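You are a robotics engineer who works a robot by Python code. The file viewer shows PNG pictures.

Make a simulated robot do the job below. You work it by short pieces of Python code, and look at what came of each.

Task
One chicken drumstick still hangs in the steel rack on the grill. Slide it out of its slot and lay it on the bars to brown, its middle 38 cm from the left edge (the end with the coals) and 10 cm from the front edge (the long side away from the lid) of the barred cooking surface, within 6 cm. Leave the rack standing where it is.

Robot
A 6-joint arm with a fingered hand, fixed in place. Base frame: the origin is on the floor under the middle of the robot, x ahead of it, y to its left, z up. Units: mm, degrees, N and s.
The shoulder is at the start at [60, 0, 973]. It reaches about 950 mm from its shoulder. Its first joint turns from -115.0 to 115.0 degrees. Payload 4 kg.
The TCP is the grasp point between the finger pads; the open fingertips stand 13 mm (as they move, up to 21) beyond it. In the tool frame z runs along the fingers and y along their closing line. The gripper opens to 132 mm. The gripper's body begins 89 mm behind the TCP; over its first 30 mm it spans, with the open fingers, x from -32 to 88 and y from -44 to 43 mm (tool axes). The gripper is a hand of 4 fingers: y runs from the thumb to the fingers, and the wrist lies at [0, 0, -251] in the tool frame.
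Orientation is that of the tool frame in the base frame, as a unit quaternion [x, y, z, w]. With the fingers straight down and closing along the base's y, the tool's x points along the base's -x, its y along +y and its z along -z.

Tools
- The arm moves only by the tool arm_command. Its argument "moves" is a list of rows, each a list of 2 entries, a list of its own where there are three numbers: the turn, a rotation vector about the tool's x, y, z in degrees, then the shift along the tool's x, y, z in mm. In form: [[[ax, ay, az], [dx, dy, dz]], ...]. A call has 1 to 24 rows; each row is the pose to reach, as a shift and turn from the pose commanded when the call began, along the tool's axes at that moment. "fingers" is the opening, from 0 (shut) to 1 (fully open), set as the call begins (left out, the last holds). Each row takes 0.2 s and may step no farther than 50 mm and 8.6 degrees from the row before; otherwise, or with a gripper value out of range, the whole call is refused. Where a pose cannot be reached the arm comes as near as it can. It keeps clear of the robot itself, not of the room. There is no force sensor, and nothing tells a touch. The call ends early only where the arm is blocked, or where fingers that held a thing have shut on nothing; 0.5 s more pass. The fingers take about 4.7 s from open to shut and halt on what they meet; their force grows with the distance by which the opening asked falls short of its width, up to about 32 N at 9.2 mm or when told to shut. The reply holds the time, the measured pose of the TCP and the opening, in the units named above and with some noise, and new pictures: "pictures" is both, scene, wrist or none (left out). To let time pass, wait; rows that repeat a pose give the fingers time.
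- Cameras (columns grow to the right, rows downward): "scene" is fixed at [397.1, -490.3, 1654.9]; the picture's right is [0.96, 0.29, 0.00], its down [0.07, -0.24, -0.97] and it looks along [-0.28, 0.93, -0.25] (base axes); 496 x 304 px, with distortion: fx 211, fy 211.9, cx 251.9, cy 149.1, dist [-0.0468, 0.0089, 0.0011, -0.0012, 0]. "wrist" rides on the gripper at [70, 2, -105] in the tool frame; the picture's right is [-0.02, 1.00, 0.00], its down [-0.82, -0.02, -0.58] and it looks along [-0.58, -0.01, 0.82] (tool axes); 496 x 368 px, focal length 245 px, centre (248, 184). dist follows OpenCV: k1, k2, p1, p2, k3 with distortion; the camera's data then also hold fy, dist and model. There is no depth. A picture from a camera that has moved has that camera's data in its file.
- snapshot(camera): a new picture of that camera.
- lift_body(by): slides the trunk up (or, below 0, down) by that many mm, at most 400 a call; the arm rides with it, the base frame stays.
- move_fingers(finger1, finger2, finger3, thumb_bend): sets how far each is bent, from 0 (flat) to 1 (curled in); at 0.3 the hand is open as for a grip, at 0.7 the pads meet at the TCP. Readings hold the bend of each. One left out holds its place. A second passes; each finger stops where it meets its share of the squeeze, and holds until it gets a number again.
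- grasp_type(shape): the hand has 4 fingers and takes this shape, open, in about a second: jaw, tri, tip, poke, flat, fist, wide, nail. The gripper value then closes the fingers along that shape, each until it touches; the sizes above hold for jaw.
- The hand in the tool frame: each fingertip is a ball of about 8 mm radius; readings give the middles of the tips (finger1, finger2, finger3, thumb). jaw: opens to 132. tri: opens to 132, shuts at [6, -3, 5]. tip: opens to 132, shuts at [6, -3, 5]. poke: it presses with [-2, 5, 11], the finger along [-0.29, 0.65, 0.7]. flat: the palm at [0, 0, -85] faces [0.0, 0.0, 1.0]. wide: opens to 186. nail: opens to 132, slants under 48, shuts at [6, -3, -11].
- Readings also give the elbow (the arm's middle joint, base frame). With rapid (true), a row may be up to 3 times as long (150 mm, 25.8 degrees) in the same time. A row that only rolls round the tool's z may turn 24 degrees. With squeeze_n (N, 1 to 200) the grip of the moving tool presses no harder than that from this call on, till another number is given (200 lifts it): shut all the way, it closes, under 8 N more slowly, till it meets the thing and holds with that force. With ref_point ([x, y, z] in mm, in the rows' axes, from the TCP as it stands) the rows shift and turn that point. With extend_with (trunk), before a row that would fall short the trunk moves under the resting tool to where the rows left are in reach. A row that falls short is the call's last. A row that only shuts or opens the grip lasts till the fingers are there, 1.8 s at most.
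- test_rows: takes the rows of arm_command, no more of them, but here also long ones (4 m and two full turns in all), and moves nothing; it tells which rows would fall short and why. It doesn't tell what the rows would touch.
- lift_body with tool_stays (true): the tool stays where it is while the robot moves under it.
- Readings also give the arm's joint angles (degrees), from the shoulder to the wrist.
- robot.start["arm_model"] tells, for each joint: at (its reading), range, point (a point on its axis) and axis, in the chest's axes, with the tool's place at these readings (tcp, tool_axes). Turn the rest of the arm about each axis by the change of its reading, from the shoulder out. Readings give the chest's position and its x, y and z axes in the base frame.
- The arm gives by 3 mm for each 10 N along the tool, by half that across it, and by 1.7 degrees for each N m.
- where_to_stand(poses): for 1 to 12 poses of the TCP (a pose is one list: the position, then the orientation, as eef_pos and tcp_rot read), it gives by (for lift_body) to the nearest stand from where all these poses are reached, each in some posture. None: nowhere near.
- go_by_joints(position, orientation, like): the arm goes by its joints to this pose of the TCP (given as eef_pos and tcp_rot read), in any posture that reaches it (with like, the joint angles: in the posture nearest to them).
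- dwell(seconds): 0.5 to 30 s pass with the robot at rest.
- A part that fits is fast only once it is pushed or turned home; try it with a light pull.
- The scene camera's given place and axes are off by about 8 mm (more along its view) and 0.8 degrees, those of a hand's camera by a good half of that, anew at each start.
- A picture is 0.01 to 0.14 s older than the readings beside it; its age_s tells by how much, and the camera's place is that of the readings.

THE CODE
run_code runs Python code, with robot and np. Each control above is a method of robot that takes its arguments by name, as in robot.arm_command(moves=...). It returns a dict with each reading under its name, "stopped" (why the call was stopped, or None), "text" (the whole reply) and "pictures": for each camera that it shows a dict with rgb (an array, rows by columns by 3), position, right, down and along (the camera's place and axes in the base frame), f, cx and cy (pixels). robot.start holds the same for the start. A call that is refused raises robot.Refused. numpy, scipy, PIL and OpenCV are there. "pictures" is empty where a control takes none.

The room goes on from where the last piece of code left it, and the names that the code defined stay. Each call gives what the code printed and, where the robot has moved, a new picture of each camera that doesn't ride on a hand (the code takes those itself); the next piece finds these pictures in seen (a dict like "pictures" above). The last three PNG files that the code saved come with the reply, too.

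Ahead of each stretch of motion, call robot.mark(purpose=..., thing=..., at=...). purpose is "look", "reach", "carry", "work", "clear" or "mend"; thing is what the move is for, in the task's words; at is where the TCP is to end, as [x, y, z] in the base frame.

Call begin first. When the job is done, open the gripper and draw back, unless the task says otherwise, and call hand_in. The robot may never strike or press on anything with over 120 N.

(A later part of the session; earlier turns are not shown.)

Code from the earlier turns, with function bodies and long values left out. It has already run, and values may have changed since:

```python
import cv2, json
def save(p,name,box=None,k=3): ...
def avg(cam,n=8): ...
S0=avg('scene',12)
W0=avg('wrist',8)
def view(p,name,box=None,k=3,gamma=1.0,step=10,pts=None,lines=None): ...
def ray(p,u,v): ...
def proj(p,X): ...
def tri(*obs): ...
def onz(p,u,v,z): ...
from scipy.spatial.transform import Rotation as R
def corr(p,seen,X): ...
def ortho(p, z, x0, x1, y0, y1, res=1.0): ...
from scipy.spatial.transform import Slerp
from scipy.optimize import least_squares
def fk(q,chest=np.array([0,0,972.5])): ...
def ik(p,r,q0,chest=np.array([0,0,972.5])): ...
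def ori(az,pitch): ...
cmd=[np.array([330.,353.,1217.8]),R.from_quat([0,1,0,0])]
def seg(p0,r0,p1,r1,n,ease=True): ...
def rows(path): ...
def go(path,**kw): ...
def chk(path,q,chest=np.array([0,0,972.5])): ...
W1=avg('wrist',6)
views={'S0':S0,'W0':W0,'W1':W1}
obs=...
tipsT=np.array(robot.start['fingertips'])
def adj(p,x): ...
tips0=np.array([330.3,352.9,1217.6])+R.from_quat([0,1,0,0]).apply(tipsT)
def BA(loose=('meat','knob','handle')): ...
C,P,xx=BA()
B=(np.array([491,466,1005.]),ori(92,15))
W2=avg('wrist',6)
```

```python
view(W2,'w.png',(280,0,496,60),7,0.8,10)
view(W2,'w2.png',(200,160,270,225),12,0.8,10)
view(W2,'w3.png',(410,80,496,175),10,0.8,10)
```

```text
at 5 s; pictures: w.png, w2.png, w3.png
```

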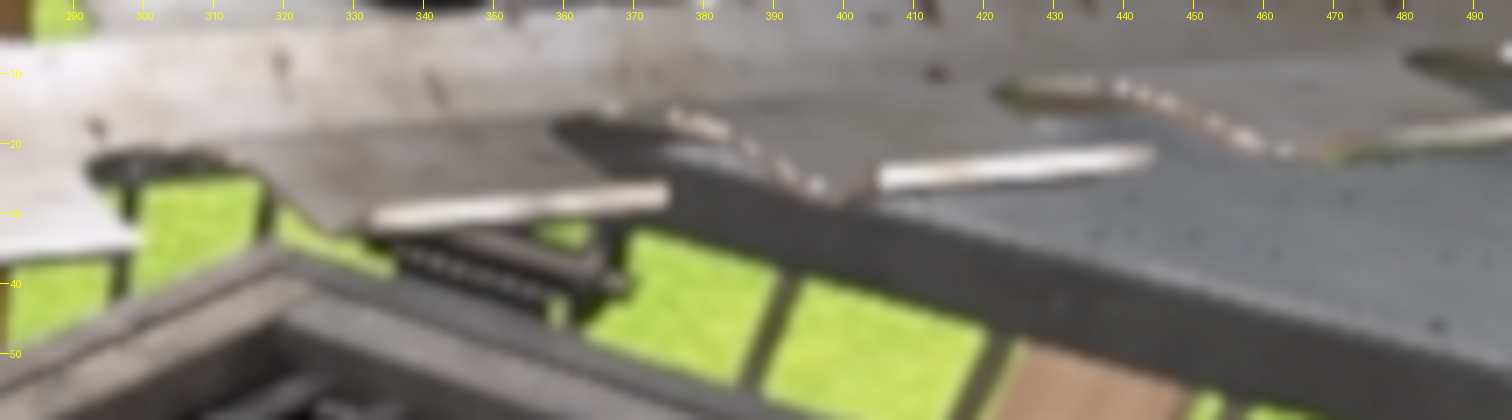

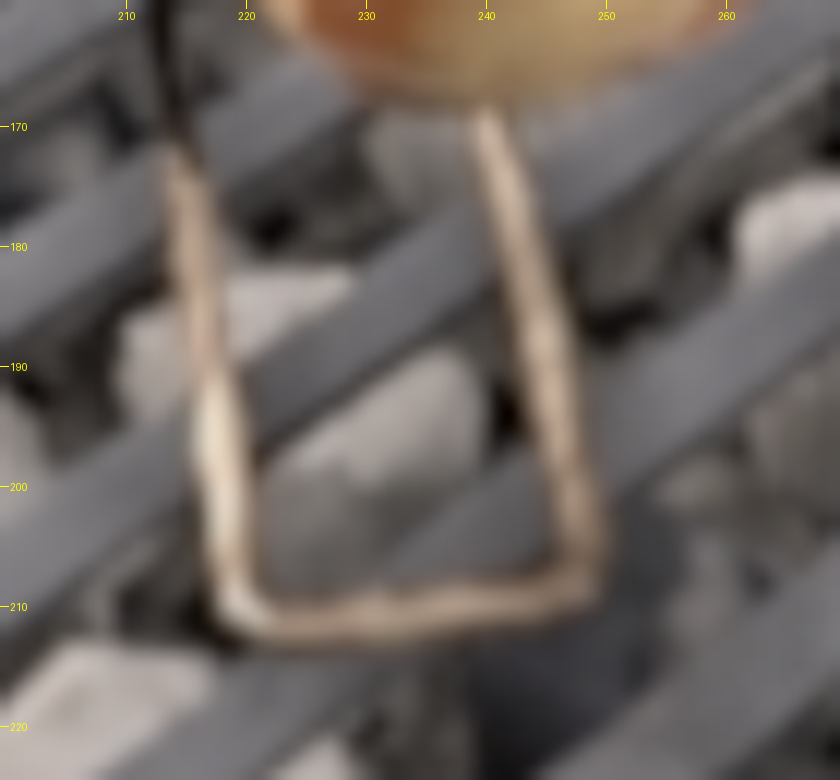

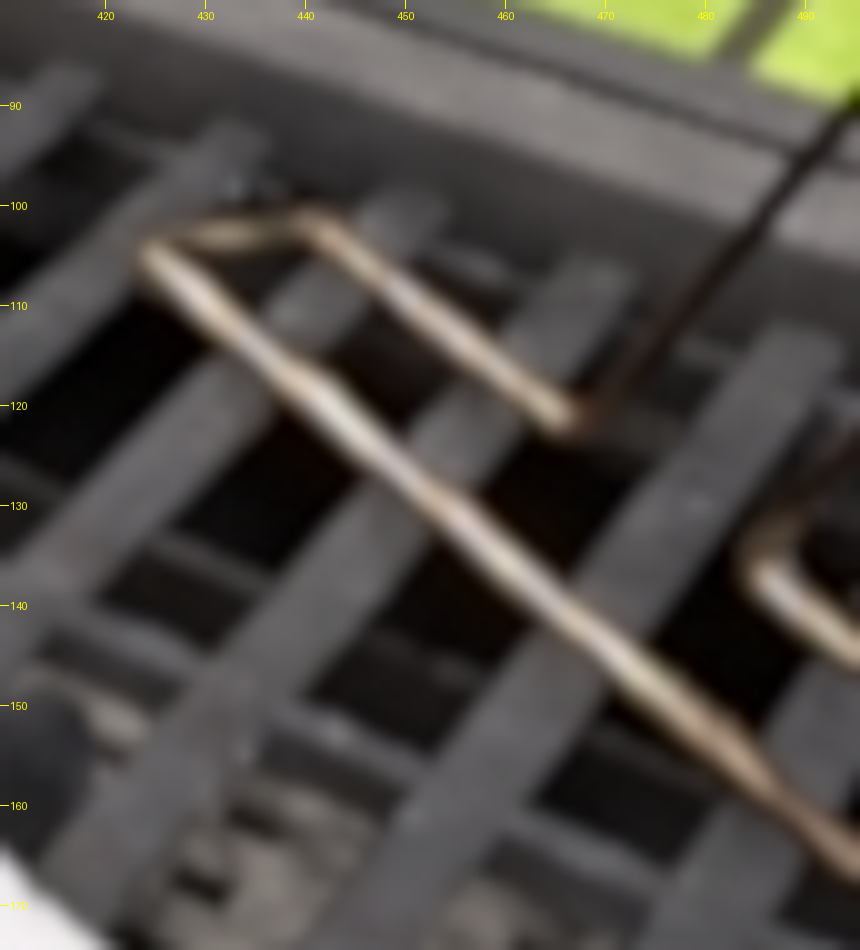

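```python
views['W2']=W2
obs['fn1']['W2']=(219.3,211); obs['fn2']['W2']=(248.3,208.5); obs['ff3']['W2']=(424.3,105)
obs['ff4']={'W1':(447.7,49.7),'W2':(440.7,101.7)}
obs['ff5']={'W1':(457,77),'W2':(466.3,121.8)}
obs['ff6']={'W1':(463,94),'W2':(484.7,136)}
obs['legb']={'W1':(227.8,101.5),'W2':(214.3,172.5)}
obs['pl1']['W2']=(186,44)
obs['spot']={'W0':(361.5,176),'W1':(233.3,80),'W2':(223.3,126)}
obs['spot2']={'W1':(238,59.5),'W2':(228.5,94.7)}
obs['lip2']={'W1':(290.3,27),'W2':(299.5,34)}
obs['lip3']={'W1':(346.7,24.8),'W2':(374.5,27.3)}
obs['lip4']={'W1':(404,22.8),'W2':(444,21.7)}
obs['lip3a']={'W1':(312.5,26.2),'W2':(332.7,30.7)}
obs['lip4a']={'W1':(369.3,24),'W2':(405,25)}
obs['end2']={'W1':(298.5,3),'W2':(301,20.7)}
obs['end3']={'W1':(353,1.2),'W2':(364,15.7)}
obs['knob']['W2']=(232,10); obs['meat']['W2']=(239,132)
obs['coal']['W2']=(340,123.5)
for k in('sl2','sl3'): obs.pop(k,None)
C,P,xx=BA(loose=('meat','knob','handle','end2','end3','spot','coal','pl1'))
def onplane(p,u,v,p0,n):
    o,d=ray(p,u,v); return o+d*((np.array(p0)-o)@n)/(d@n)
prof=[(5,208,254),(15,208.5,256.5),(25,213,255),(33,219,250),(41,223,244.5),(50,221.3,247.3),(60,219.3,250.3),(70,217.5,253),(80,215.5,257),(90,210.3,257.7),(100,211.3,259.3),(110,211,262.5),(120,210.5,265.3),(130,211,267),(140,213,266.7),(150,217,265.3),(160,222,261),(168,240,243)]
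for v,a,b in prof:
    L=onplane(C['W2'],a,v,P['meat'],np.array([0,1,0])); Rr=onplane(C['W2'],b,v,P['meat'],np.array([0,1,0]))
    print(v,((L+Rr)/2).round(1),round(np.linalg.norm(L-Rr),1))
```

```text
scene [ 5.79  4.81 -1.69  0.15 -0.01  0.09] wrist [ 4.14 -0.97  2.06  0.49  0.47 -0.68] cost 14.42070024142085
corner [254.1 608.7 900.2] [[-0.3, -0.4], [0.3, 0.2], [-0.1, 0.6]]
rimin [284.6 614.4 900.8] [[-0.2, -0.1], [0.1, -0.2]]
rimout [265.4 598.  898.1] [[0.1, 0.1], [-0.1, 0.1]]
riv1 [603.7 294.5 900.7] [[-0.1, 0.0], [0.0, -0.0]]
riv2 [624.6 273.3 901.4] [[-0.2, 0.1], [0.0, -0.1]]
handle [490.  294.5 873.8] [[0.1, -0.0], [-1.0, -0.6], [-0.3, -0.5]]
fn1 [465.5 524.3 890.6] [[0.4, 0.2], [-0.0, 0.0], [-0.1, 0.2]]
fn2 [494.8 529.1 889.8] [[-0.3, -0.3], [0.0, 0.1], [0.1, -0.3]]
ff1 [789.6 598.3 882.6] [[-0.2, -0.1], [0.3, -0.1], [0.1, 0.2]]
ff2 [814.4 601.5 886.9] [[-0.1, -0.1], [0.0, -0.1]]
ff3 [756.4 728.8 888.1] [[0.6, 0.1], [-0.1, 0.5], [-0.2, -0.9]]
coal [661.  778.4 813. ] [[-0.2, -0.0], [1.0, -0.5], [0.3, 1.0]]
knob [ 485.   563.1 1051.6] [[-0.1, 0.7], [0.3, -0.6], [-0.0, -0.3]]
meat [486.4 558.1 962.8] [[-0.0, -0.2], [-1.3, -0.8], [0.4, -1.1], [0.1, 0.7]]
pl1 [ 457.7  545.4 1038.7] [[-0.1, -0.5], [0.4, 0.9], [0.0, 0.0]]
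ff4 [785.8 737.2 887.1] [[-0.1, -0.2], [0.1, 0.2]]
ff5 [797.5 685.7 886.7] [[-0.2, -0.5], [0.2, 0.4]]
ff6 [804.3 654.3 887. ] [[-0.1, -0.3], [0.1, 0.2]]
legb [455.6 570.8 897.4] [[-0.0, -0.0], [0.0, 0.0]]
spot [476.1 541.  982.7] [[-1.4, -1.5], [0.3, -0.4], [0.2, -0.4]]
spot2 [ 480.6  549.3 1003.6] [[0.2, 0.0], [-0.1, -0.0]]
lip2 [ 527.3  558.6 1039.8] [[-0.5, -0.2], [0.3, 0.1]]
lip3 [ 576.4  568.8 1040.4] [[-0.2, -0.1], [0.1, 0.1]]
lip4 [ 626.1  580.3 1040.2] [[-0.3, -0.3], [0.2, 0.2]]
lip3a [ 547.5  560.7 1041.2] [[0.7, 0.4], [-0.4, -0.2]]
lip4a [ 596.3  571.7 1041.1] [[0.5, 0.5], [-0.4, -0.3]]
end2 [ 531.7  590.8 1037.8] [[0.2, 0.1], [-0.2, -0.1]]
end3 [ 580.6  603.4 1037.2] [[-0.8, -0.6], [0.7, 0.4]]
5 [ 484.9  558.1 1055.2] 26.9
15 [ 485.5  558.1 1050.2] 28.8
25 [ 486.2  558.1 1045. ] 25.9
33 [ 486.3  558.1 1040.6] 19.5
41 [ 485.6  558.1 1035.9] 13.9
50 [ 485.6  558.1 1030.5] 17.2
60 [ 485.6  558.1 1024.1] 21.1
70 [ 485.6  558.1 1017.3] 24.9
80 [ 486.   558.1 1010.1] 30.1
90 [ 483.9  558.1 1002.4] 35.5
100 [484.5 558.1 994.2] 37.2
110 [485.2 558.1 985.3] 41.3
120 [485.7 558.1 975.9] 45.6
130 [486.2 558.1 965.7] 48.4
140 [486.6 558.1 954.7] 48.2
150 [487.4 558.1 942.8] 45.2
160 [487.4 558.1 929.9] 38.0
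168 [487.2 558.1 918.7] 3.0
at 5 s; pictures: none, as the robot has not moved
```

```python
def side(p,pts,c=np.array([486.2,559.])):
    for uv in pts:
        o,d=ray(p,*uv); h=d[:2]/np.linalg.norm(d[:2]); t=(c-o[:2])@h/np.linalg.norm(d[:2]); X=o+t*d
        print(uv,'az',round(np.degrees(np.arctan2(h[1],h[0])),1),'left offs',round(float(h[0]*(X[1]-c[1])-h[1]*(X[0]-c[0])),1),'z',X[2].round())
side(C['W0'],[(346.7,175),(348,180),(351,184),(358,189),(349,165),(355,158.5),(365,156),(373,156.5),(378,164),(381,170)])
side(C['W1'],[(224.5,70),(225.5,80),(229,92),(266.5,72),(266,82),(263.5,95),(224.7,52),(262,42),(226,4),(260.7,7)])
for v in ('W1','W2'):
    print(v,proj(C[v],[[454,576,z] for z in (890,950,985,1010)]).round(1).tolist())
view(C['W0'],'w.png',(335,145,395,205),16,0.8,10,lines=[proj(C['W0'],[[486.5,558,926],[486,559,963],[485,563,1052]])])
view(C['W1'],'w2.png',(195,0,325,145),8,0.7,lines=[proj(C['W1'],[[454,576,z] for z in (890,1037)])])
view(C['W2'],'w3.png',(160,0,340,190),6,0.7,lines=[proj(C['W2'],[[454,576,z] for z in (890,1037)])])
```

```text
(346.7, 175) az 36.1 left offs -26.4 z 944.0
(348, 180) az 35.6 left offs -28.9 z 958.0
(351, 184) az 35.8 left offs -28.1 z 971.0
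(358, 189) az 36.8 left offs -22.8 z 990.0
(349, 165) az 38.5 left offs -13.8 z 920.0
(355, 158.5) az 41.4 left offs 1.4 z 912.0
(365, 156) az 44.5 left offs 17.4 z 924.0
(373, 156.5) az 46.3 left offs 26.8 z 939.0
(378, 164) az 45.9 left offs 25.1 z 963.0
(381, 170) az 45.5 left offs 22.6 z 979.0
(224.5, 70) az 108.4 left offs 23.8 z 983.0
(225.5, 80) az 108.5 left offs 24.2 z 967.0
(229, 92) az 107.9 left offs 21.9 z 945.0
(266.5, 72) az 95.1 left offs -23.7 z 979.0
(266, 82) az 94.9 left offs -24.2 z 962.0
(263.5, 95) az 95.4 left offs -22.4 z 937.0
(224.7, 52) az 107.6 left offs 21.1 z 1007.0
(262, 42) az 97.0 left offs -16.8 z 1018.0
(226, 4) az 105.9 left offs 15.1 z 1056.0
(260.7, 7) az 97.8 left offs -14.1 z 1052.0
W1 [[227.9, 101.5], [223.8, 72.6], [220.6, 50.3], [217.8, 30.8]]
W2 [[214.2, 173.6], [207.0, 131.3], [201.4, 98.0], [196.5, 68.5]]
at 5 s; pictures: w.png, w2.png, w3.png
```

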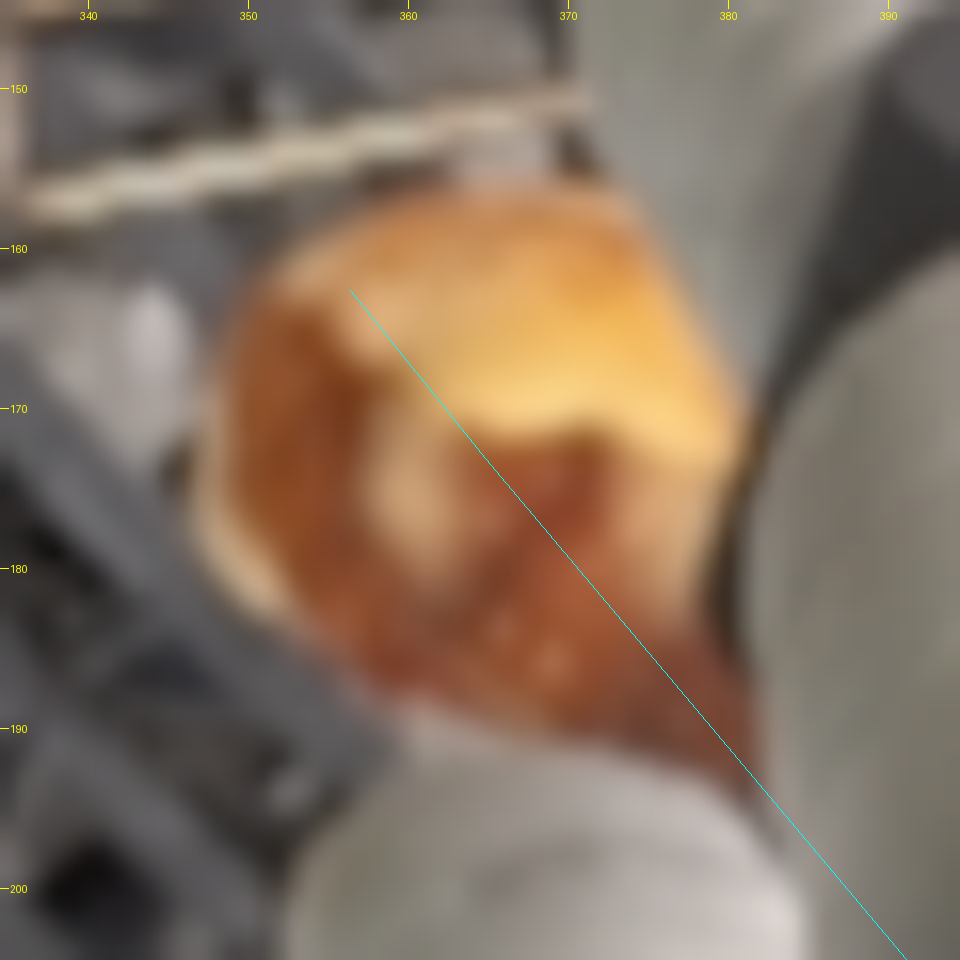

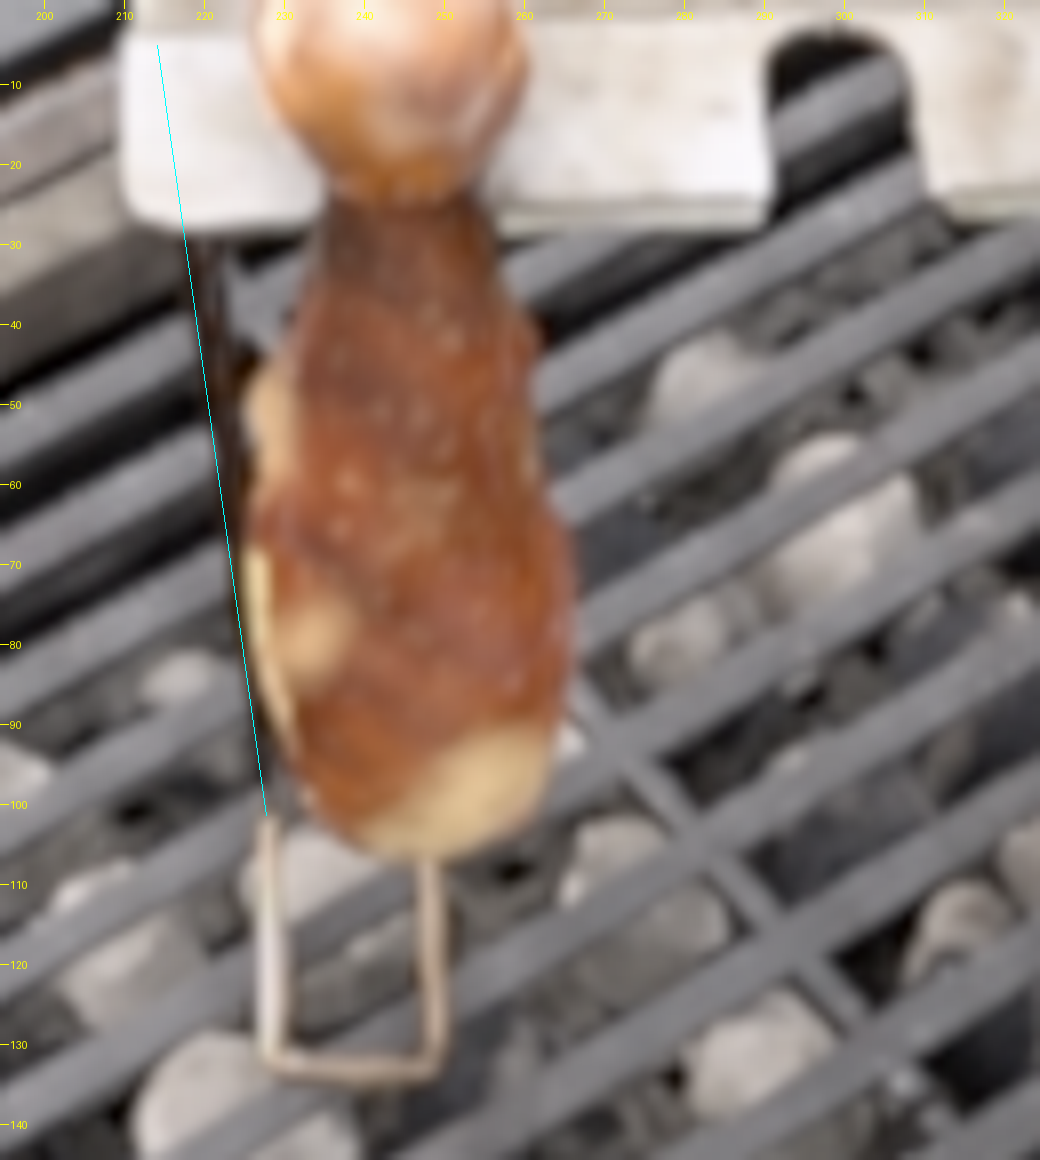

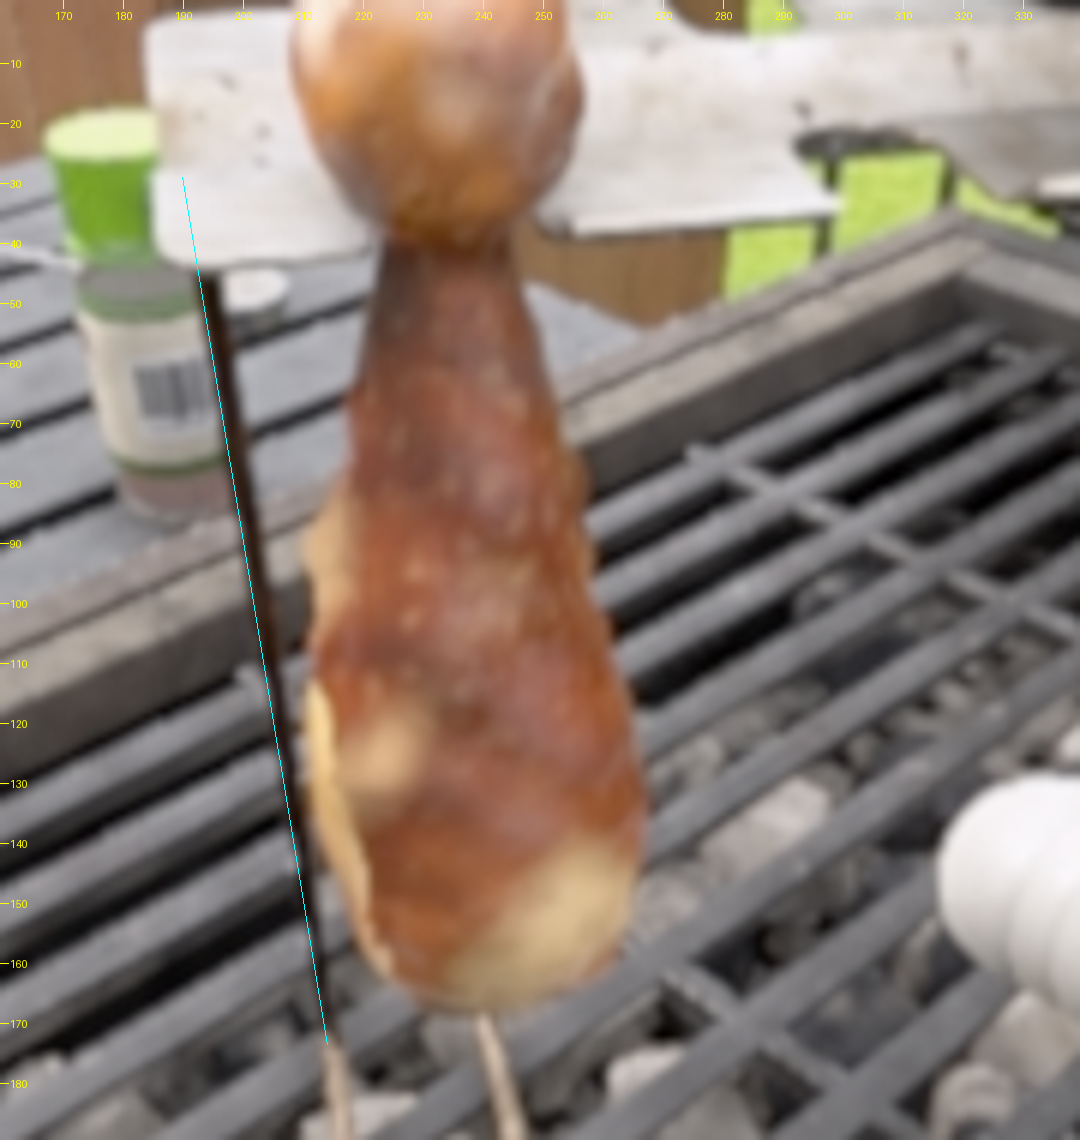

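```python
G=(np.array([486.8,555.7,966.]),ori(102,12))
robot.mark(purpose='reach',thing='chicken drumstick',at=G[0].tolist())
def bez(p0,p1,p2,r0,r1,n,rs=1.0):
    sl=Slerp([0,1],R.concatenate([r0,r1])); out=[]
    for i in range(1,n+1):
        s=i/n; s=.4*s+.6*(3*s*s-2*s**3)
        out.append(((1-s)**2*p0+2*s*(1-s)*p1+s*s*p2, sl(min(1,s*rs))))
    return out
pg=bez(cmd[0],np.array([497,507,972.]),G[0],cmd[1],G[1],8,1.2)
r=go(pg)
W3=avg('wrist',6)
c=adj(W3,xx[6:12])
view(c,'w.png',None,3,0.85,20,pts=proj(c,[P['fn1'],P['fn2'],P['spot'],P['spot2']]),lines=[proj(c,[[486.5,558,926],[486.3,559,963],[485,563,1052]]),proj(c,[[454,576,z] for z in (890,1037)])])
```

```text
clock: 7.2
eef_pos: [485.6, 555.7, 966.3]
tcp_rot: [0.491, 0.605, 0.395, -0.488]
opening: 79.2
shape: jaw
bend: [0.46, 0.46, 0.46, 0.46]
fingertips: [[18.0, 48.2, 5.0], [-18.1, 47.2, 5.2], [-18.5, -46.9, 4.1], [18.2, -48.1, 5.2]]
joint angles: [-33.5, 50.5, 0.0, 81.6, 95.3, 65.9, -40.9]
elbow: [330.8, 177.9, 1191.3]
joints allow a turn about the tool's z of: [210.0, -130.0]
trunk travel left (down, up): [-680.0, 310.0]
chest position: [0.5, 0.9, 972.3]
chest axes: [[1.0, 0.0, 0.0001], [0.0, 1.0, 0.0], [-0.0001, 0.0, 1.0]]
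stopped None cmd [486.8 555.7 966. ]
at 7 s; pictures: scene, w.png
```

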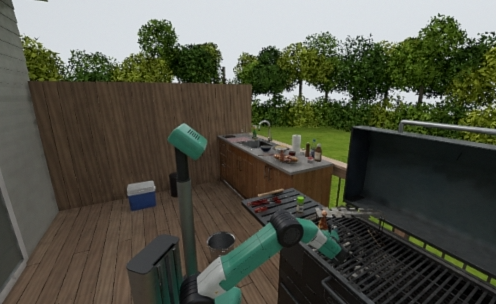

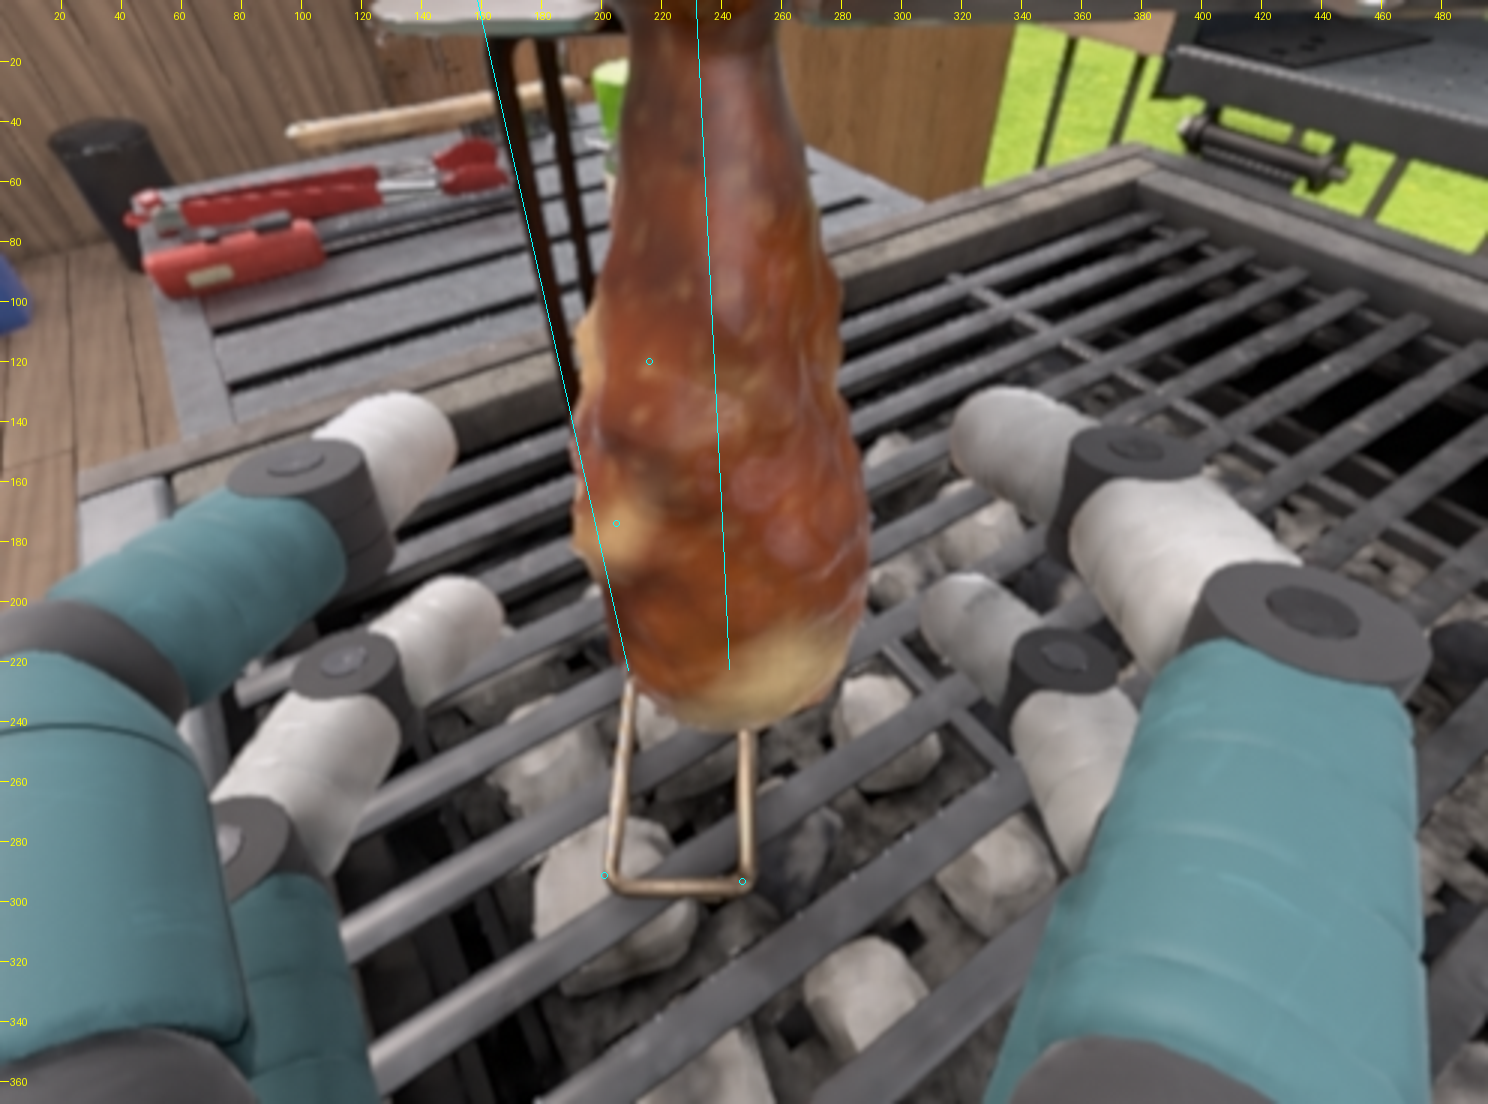

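```python
views['W3']=W3
obs['fn1']['W3']=(204,294); obs['fn2']['W3']=(248,295.3); obs['spot']['W3']=(206,177)
obs['backc']={'W2':(319.3,35),'W3':(378.5,47.5)}
C,P,xx=BA(loose=('meat','knob','handle','end2','end3','spot','coal','pl1'))
def mask(p,box):
    a=np.array(p['rgb']).astype(float); m=((a[...,0]-a[...,2])>0.2*a[...,0]+4).astype(np.uint8)
    mm=np.zeros_like(m); mm[box[1]:box[3],box[0]:box[2]]=1; m*=mm
    m=cv2.morphologyEx(m,cv2.MORPH_CLOSE,np.ones((3,3))); m=cv2.morphologyEx(m,cv2.MORPH_OPEN,cv2.getStructuringElement(cv2.MORPH_ELLIPSE,(11,11)))
    cs,_=cv2.findContours(m,cv2.RETR_EXTERNAL,cv2.CHAIN_APPROX_NONE); c=max(cs,key=cv2.contourArea)[:,0]
    return c[(c[:,1]>box[1]+3)]
K={'W1':mask(W1,(222,35,270,110)),'W2':mask(W2,(208,70,270,172)),'W3':mask(W3,(186,100,295,248)),'W0':mask(W0,(344,150,385,195))}
K['W0']=K['W0'][(K['W0'][:,0]<358)|((K['W0'][:,1]<158)&(K['W0'][:,0]<372))]
zs=np.array([925,930,940,955,970,985,1000,1015,1030.])
from scipy.interpolate import PchipInterpolator as PI
def model(x):
    z0=x[0]; zz=zs.copy(); zz[:2]+=z0-925; t=np.linspace(0,1,60)**1.5; Z=zz[0]+(zz[-1]-zz[0])*t
    a=PI(zz,x[1:10])(Z); th=np.linspace(0,2*np.pi,48,endpoint=False)
    cx=x[10]+x[11]*(Z-965)/100; cy=x[12]+x[13]*(Z-965)/100
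    u=a[:,None]*np.cos(th); v=a[:,None]*x[14]*np.sin(th); ph=np.radians(x[15])
    return np.stack([cx[:,None]+u*np.cos(ph)-v*np.sin(ph),cy[:,None]+u*np.sin(ph)+v*np.cos(ph),Z[:,None]+0*u],-1),(Z,a,cx,cy,ph)
RY={k:[ray(C[k],*map(float,uv)) for uv in K[k][::(1 if k=='W0' else 3)]] for k in K}
O=np.array([o for k in RY for o,d in RY[k]]); D=np.array([d for k in RY for o,d in RY[k]])
def f(x):
    _,(Z,a,cx,cy,ph)=model(x)
    t=(Z[None]-O[:,2:])/D[:,2:]; X=O[:,:1]+t*D[:,:1]-cx; Y=O[:,1:2]+t*D[:,1:2]-cy
    u=X*np.cos(ph)+Y*np.sin(ph); v=(-X*np.sin(ph)+Y*np.cos(ph))/x[14]
    return np.r_[(np.hypot(u,v)-a).min(1)+.4,(x[1]-8)*.2,(x[14]-1.1)*2,x[15]*.005]
s=least_squares(f,[925,8,17,22,24,23,20,17,13,8,486.3,0,559,0,1.15,0],loss='soft_l1'); print(s.x.round(2),np.std(s.fun)); MX=s.x
```

```text
scene [ 4.97  4.63 -0.68  0.11  0.07  0.11] wrist [ 3.53 -1.11  4.42  0.55  0.65 -0.52] cost 16.73992047429362
corner [255.1 610.4 898.2] [[-0.2, -0.3], [0.3, 0.2], [-0.1, 0.6]]
rimin [285.6 615.9 899.1] [[-0.2, -0.1], [0.1, -0.2]]
rimout [266.4 599.6 896.2] [[0.1, 0.1], [-0.1, 0.2]]
riv1 [602.9 295.7 900.1] [[-0.1, 0.0], [0.0, -0.0]]
riv2 [623.6 274.6 900.7] [[-0.2, 0.1], [0.0, -0.1]]
handle [490.  295.9 872.1] [[0.1, -0.0], [-0.9, -0.7], [-0.0, -0.3]]
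fn1 [466.6 525.1 889.3] [[0.3, 0.3], [0.3, 0.2], [0.5, 0.7], [-0.6, -0.4]]
fn2 [495.  529.6 889.7] [[-0.3, -0.3], [-0.2, -0.0], [-0.1, -0.2], [0.2, 0.1]]
ff1 [790.5 598.9 881.1] [[-0.2, -0.0], [0.3, -0.1], [0.1, 0.2]]
ff2 [815.8 602.4 885. ] [[-0.2, -0.2], [0.1, -0.1]]
ff3 [757.5 729.3 886.9] [[0.6, 0.1], [-0.1, 0.5], [-0.2, -1.0]]
coal [662.2 779.1 811.9] [[-0.2, -0.1], [0.9, -0.4], [0.2, 1.1]]
knob [ 485.4  563.4 1050.2] [[-0.2, 0.8], [0.4, -0.6], [-0.1, -0.3]]
meat [486.9 558.3 962.1] [[-0.0, -0.2], [-1.3, -0.8], [0.4, -1.2], [0.2, 0.8]]
pl1 [ 458.2  545.9 1037.4] [[-0.1, -0.4], [0.5, 0.8], [-0.0, 0.0]]
ff4 [787.1 737.8 885.8] [[-0.1, -0.2], [0.1, 0.2]]
ff5 [798.6 686.2 885.3] [[-0.2, -0.5], [0.2, 0.4]]
ff6 [805.4 654.9 885.6] [[-0.1, -0.3], [0.1, 0.2]]
legb [456.7 570.4 898.1] [[-0.0, -0.0], [0.0, 0.0]]
spot [476.6 540.5 982.4] [[-1.7, -1.4], [0.1, -0.1], [0.1, -0.2], [0.1, -0.3]]
spot2 [ 481.1  549.4 1002.7] [[0.2, 0.0], [-0.1, -0.0]]
lip2 [ 527.4  558.9 1038.5] [[-0.5, -0.2], [0.3, 0.1]]
lip3 [ 576.4  569.2 1039.1] [[-0.2, -0.2], [0.2, 0.1]]
lip4 [ 626.2  580.7 1038.8] [[-0.3, -0.4], [0.3, 0.2]]
lip3a [ 547.6  561.  1039.9] [[0.6, 0.4], [-0.4, -0.2]]
lip4a [ 596.3  572.1 1039.7] [[0.4, 0.4], [-0.3, -0.2]]
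end2 [ 531.9  591.1 1036.6] [[0.2, 0.1], [-0.2, -0.1]]
end3 [ 580.8  603.7 1035.8] [[-0.8, -0.6], [0.7, 0.4]]
backc [630.4 956.9 906.2] [[-0.3, -0.3], [0.2, 0.3]]
Traceback (most recent call last):
  File "code15", line 29, in <module>
    s=least_squares(f,[925,8,17,22,24,23,20,17,13,8,486.3,0,559,0,1.15,0],loss='soft_l1'); print(s.x.round(2),np.std(s.fun)); MX=s.x
  File "code15", line 25, in f
    _,(Z,a,cx,cy,ph)=model(x)
                     ~~~~~^^^
  File "code15", line 18, in model
    a=PI(zz,x[1:10])(Z); th=np.linspace(0,2*np.pi,48,endpoint=False)
      ~~^^^^^^^^^^^^
ValueError: `x` must be strictly increasing sequence.
at 7 s; pictures: none, as the robot has not moved
```

```python
lo=np.full(16,-np.inf);hi=np.full(16,np.inf);hi[0]=934
s=least_squares(f,[925,8,17,22,24,23,20,17,13,8,486.3,0,559,0,1.15,0],loss='soft_l1',bounds=(lo,hi),x_scale=[1]*14+[.03,5]); print(s.x.round(2),np.std(s.fun)); MX=s.x
M,_=model(MX)
view(C['W3'],'w.png',(140,0,340,260),5,0.85,20,pts=K['W3'][::5],lines=[proj(C['W3'],M[i]) for i in range(0,60,6)])
view(C['W0'],'w2.png',(335,145,395,205),12,0.85,20,pts=K['W0'],lines=[proj(C['W0'],M[i]) for i in range(0,60,6)])
```

```text
[ 9.1675e+02  1.0420e+01  1.6100e+01  2.4480e+01  2.6010e+01  2.4610e+01
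  2.0520e+01  1.8850e+01  1.3050e+01  9.7500e+00  4.8456e+02  2.5000e-01
  5.6732e+02 -2.1770e+01  1.5300e+00  1.2240e+01] 1.1996680811667118
at 7 s; pictures: w.png, w2.png
```

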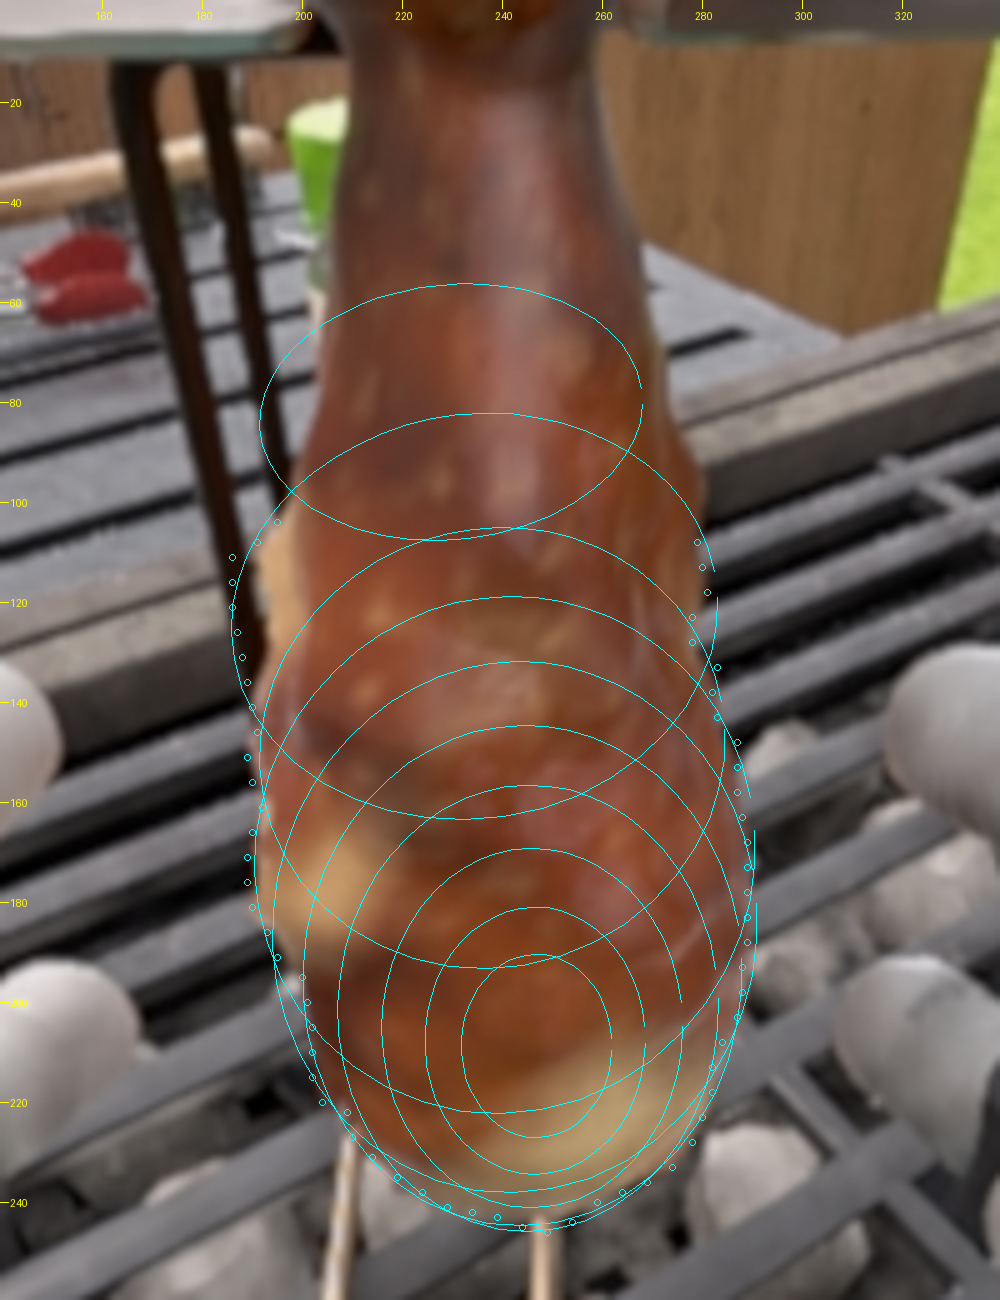

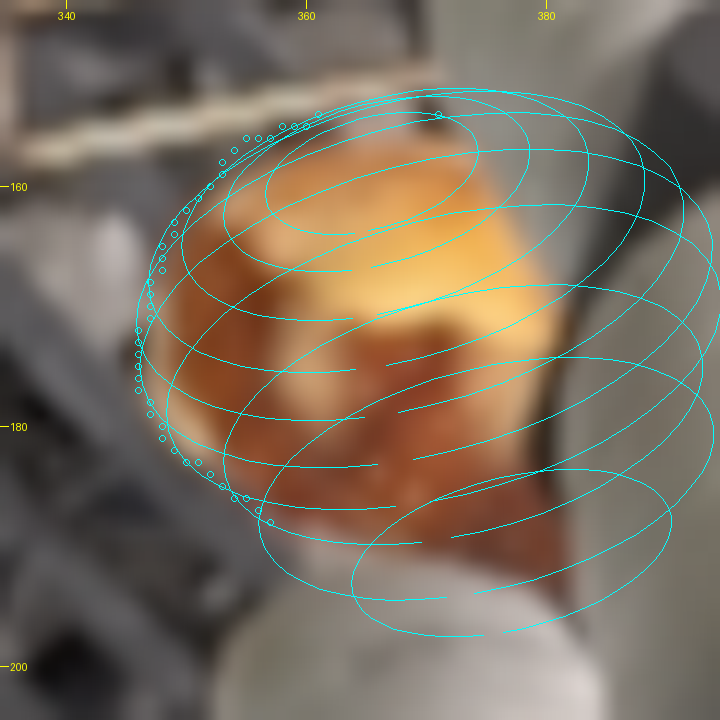

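```python
robot.mark(purpose='reach',thing='chicken drumstick',at=G[0].tolist())
r=go([G],fingers=0,squeeze_n=16)
W4=avg('wrist',6)
c=adj(W4,xx[6:12])
view(c,'w.png',None,3,0.85,20,pts=proj(c,[P['fn1'],P['fn2'],P['spot'],P['spot2']]))
```

```text
clock: 9.7
eef_pos: [485.8, 555.6, 965.9]
tcp_rot: [0.491, 0.604, 0.395, -0.488]
opening: 34.2
shape: jaw
bend: [0.6, 0.6, 0.6, 0.6]
fingertips: [[18.6, 24.9, 4.6], [-17.9, 23.6, 5.5], [-17.7, -25.2, 5.2], [17.7, -23.0, 5.1]]
joint angles: [-33.5, 50.5, 0.0, 81.7, 95.4, 65.9, -40.9]
elbow: [330.8, 177.9, 1191.3]
joints allow a turn about the tool's z of: [210.0, -130.0]
trunk travel left (down, up): [-680.0, 310.0]
chest position: [0.7, 1.0, 972.3]
chest axes: [[1.0, 0.0, -0.0001], [0.0, 1.0, -0.0001], [0.0001, 0.0001, 1.0]]
stopped None cmd [486.8 555.7 966. ]
at 10 s; pictures: scene, w.png
```

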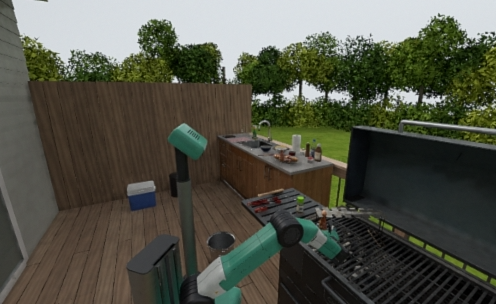

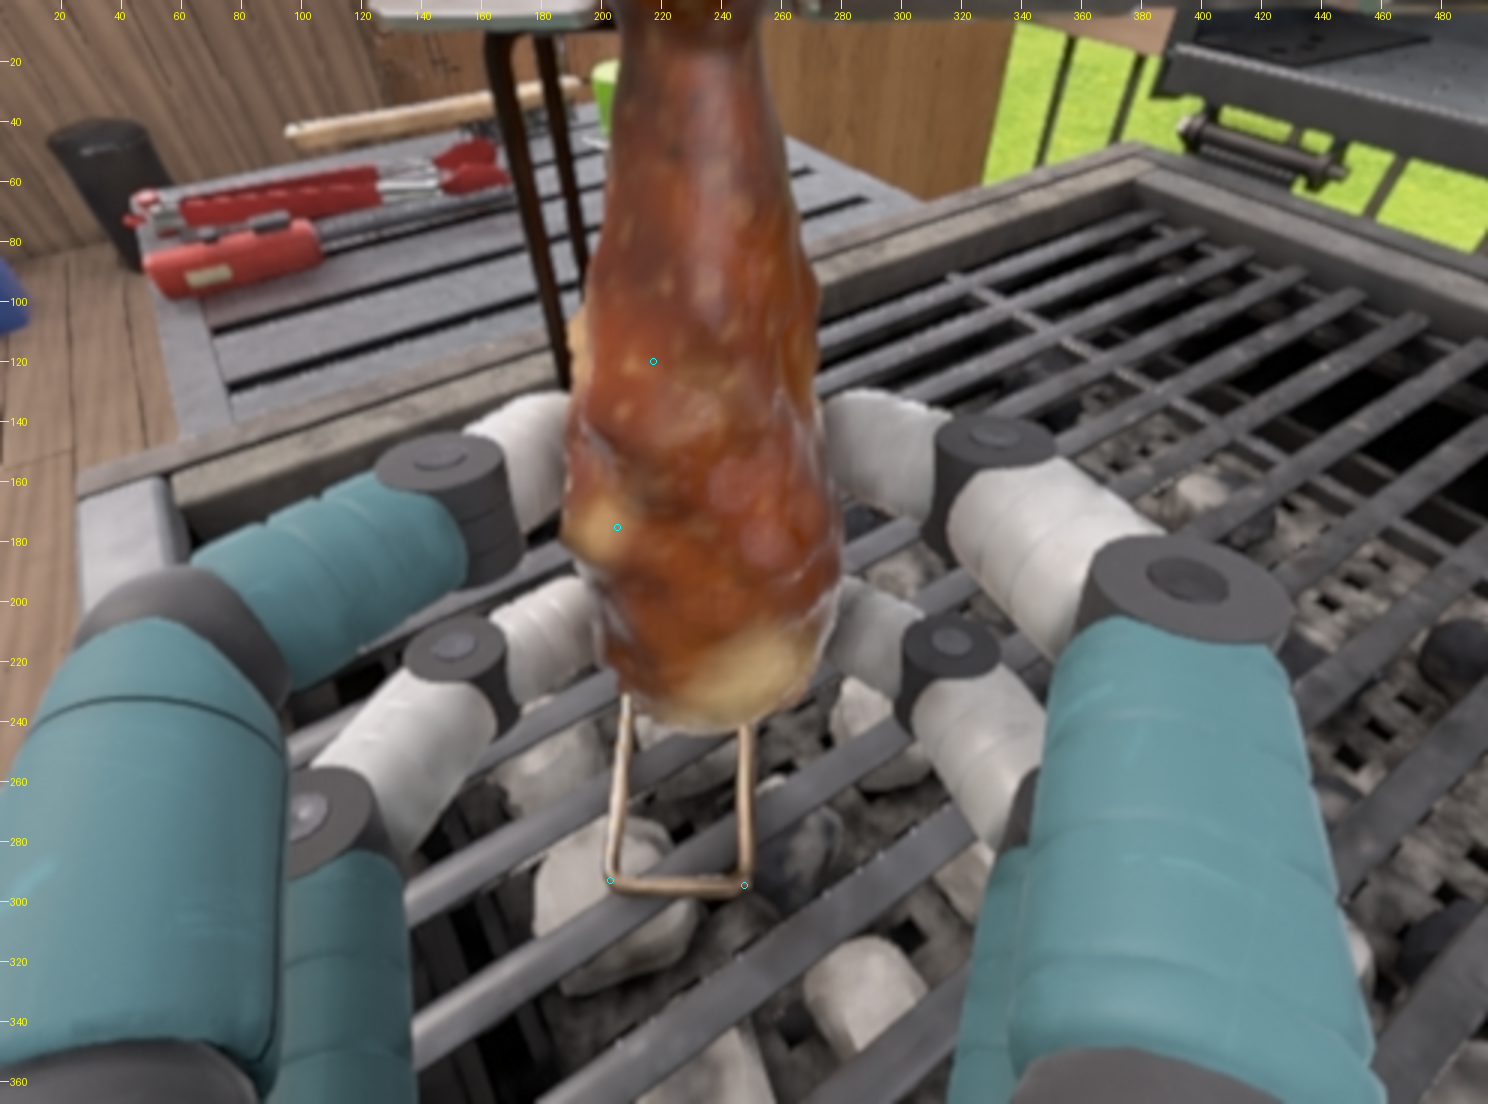

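```python
out=np.array([0.215,-0.977,0]); up=np.array([0,0,1.])
robot.mark(purpose='work',thing='chicken drumstick, out of its slot',at=(G[0]+60*out+6*up).round().tolist())
r=go([(G[0]+a*out+b*up,G[1]) for a,b in[(0.5,2.5),(3,4.3),(7,5),(12,5),(17,5)]])
W5=avg('wrist',6)
c=adj(W5,xx[6:12])
view(c,'w.png',None,3,0.85,20,pts=proj(c,[P[k] for k in('fn1','fn2','pl1','lip2','lip3a','lip3')]),lines=[proj(c,[[455.5,576,z] for z in (890,1037)])])
view(avg('scene',6),'s.png',(275,190,400,270),9,0.7)
```

```text
clock: 11.2
eef_pos: [489.9, 540.1, 970.4]
tcp_rot: [0.49, 0.604, 0.395, -0.488]
opening: 34.2
shape: jaw
bend: [0.6, 0.6, 0.6, 0.6]
fingertips: [[18.6, 24.9, 4.6], [-17.9, 23.6, 5.5], [-17.7, -25.2, 5.2], [17.7, -23.0, 5.1]]
joint angles: [-31.9, 49.2, 0.0, 83.3, 94.4, 67.1, -41.1]
elbow: [331.8, 171.0, 1196.7]
joints allow a turn about the tool's z of: [210.0, -130.0]
trunk travel left (down, up): [-680.0, 310.0]
chest position: [0.6, 1.0, 972.3]
chest axes: [[1.0, 0.0, 0.0], [0.0, 1.0, -0.0001], [0.0, 0.0001, 1.0]]
stopped None cmd [490.455 539.091 971.   ]
at 11 s; pictures: scene, w.png, s.png
```

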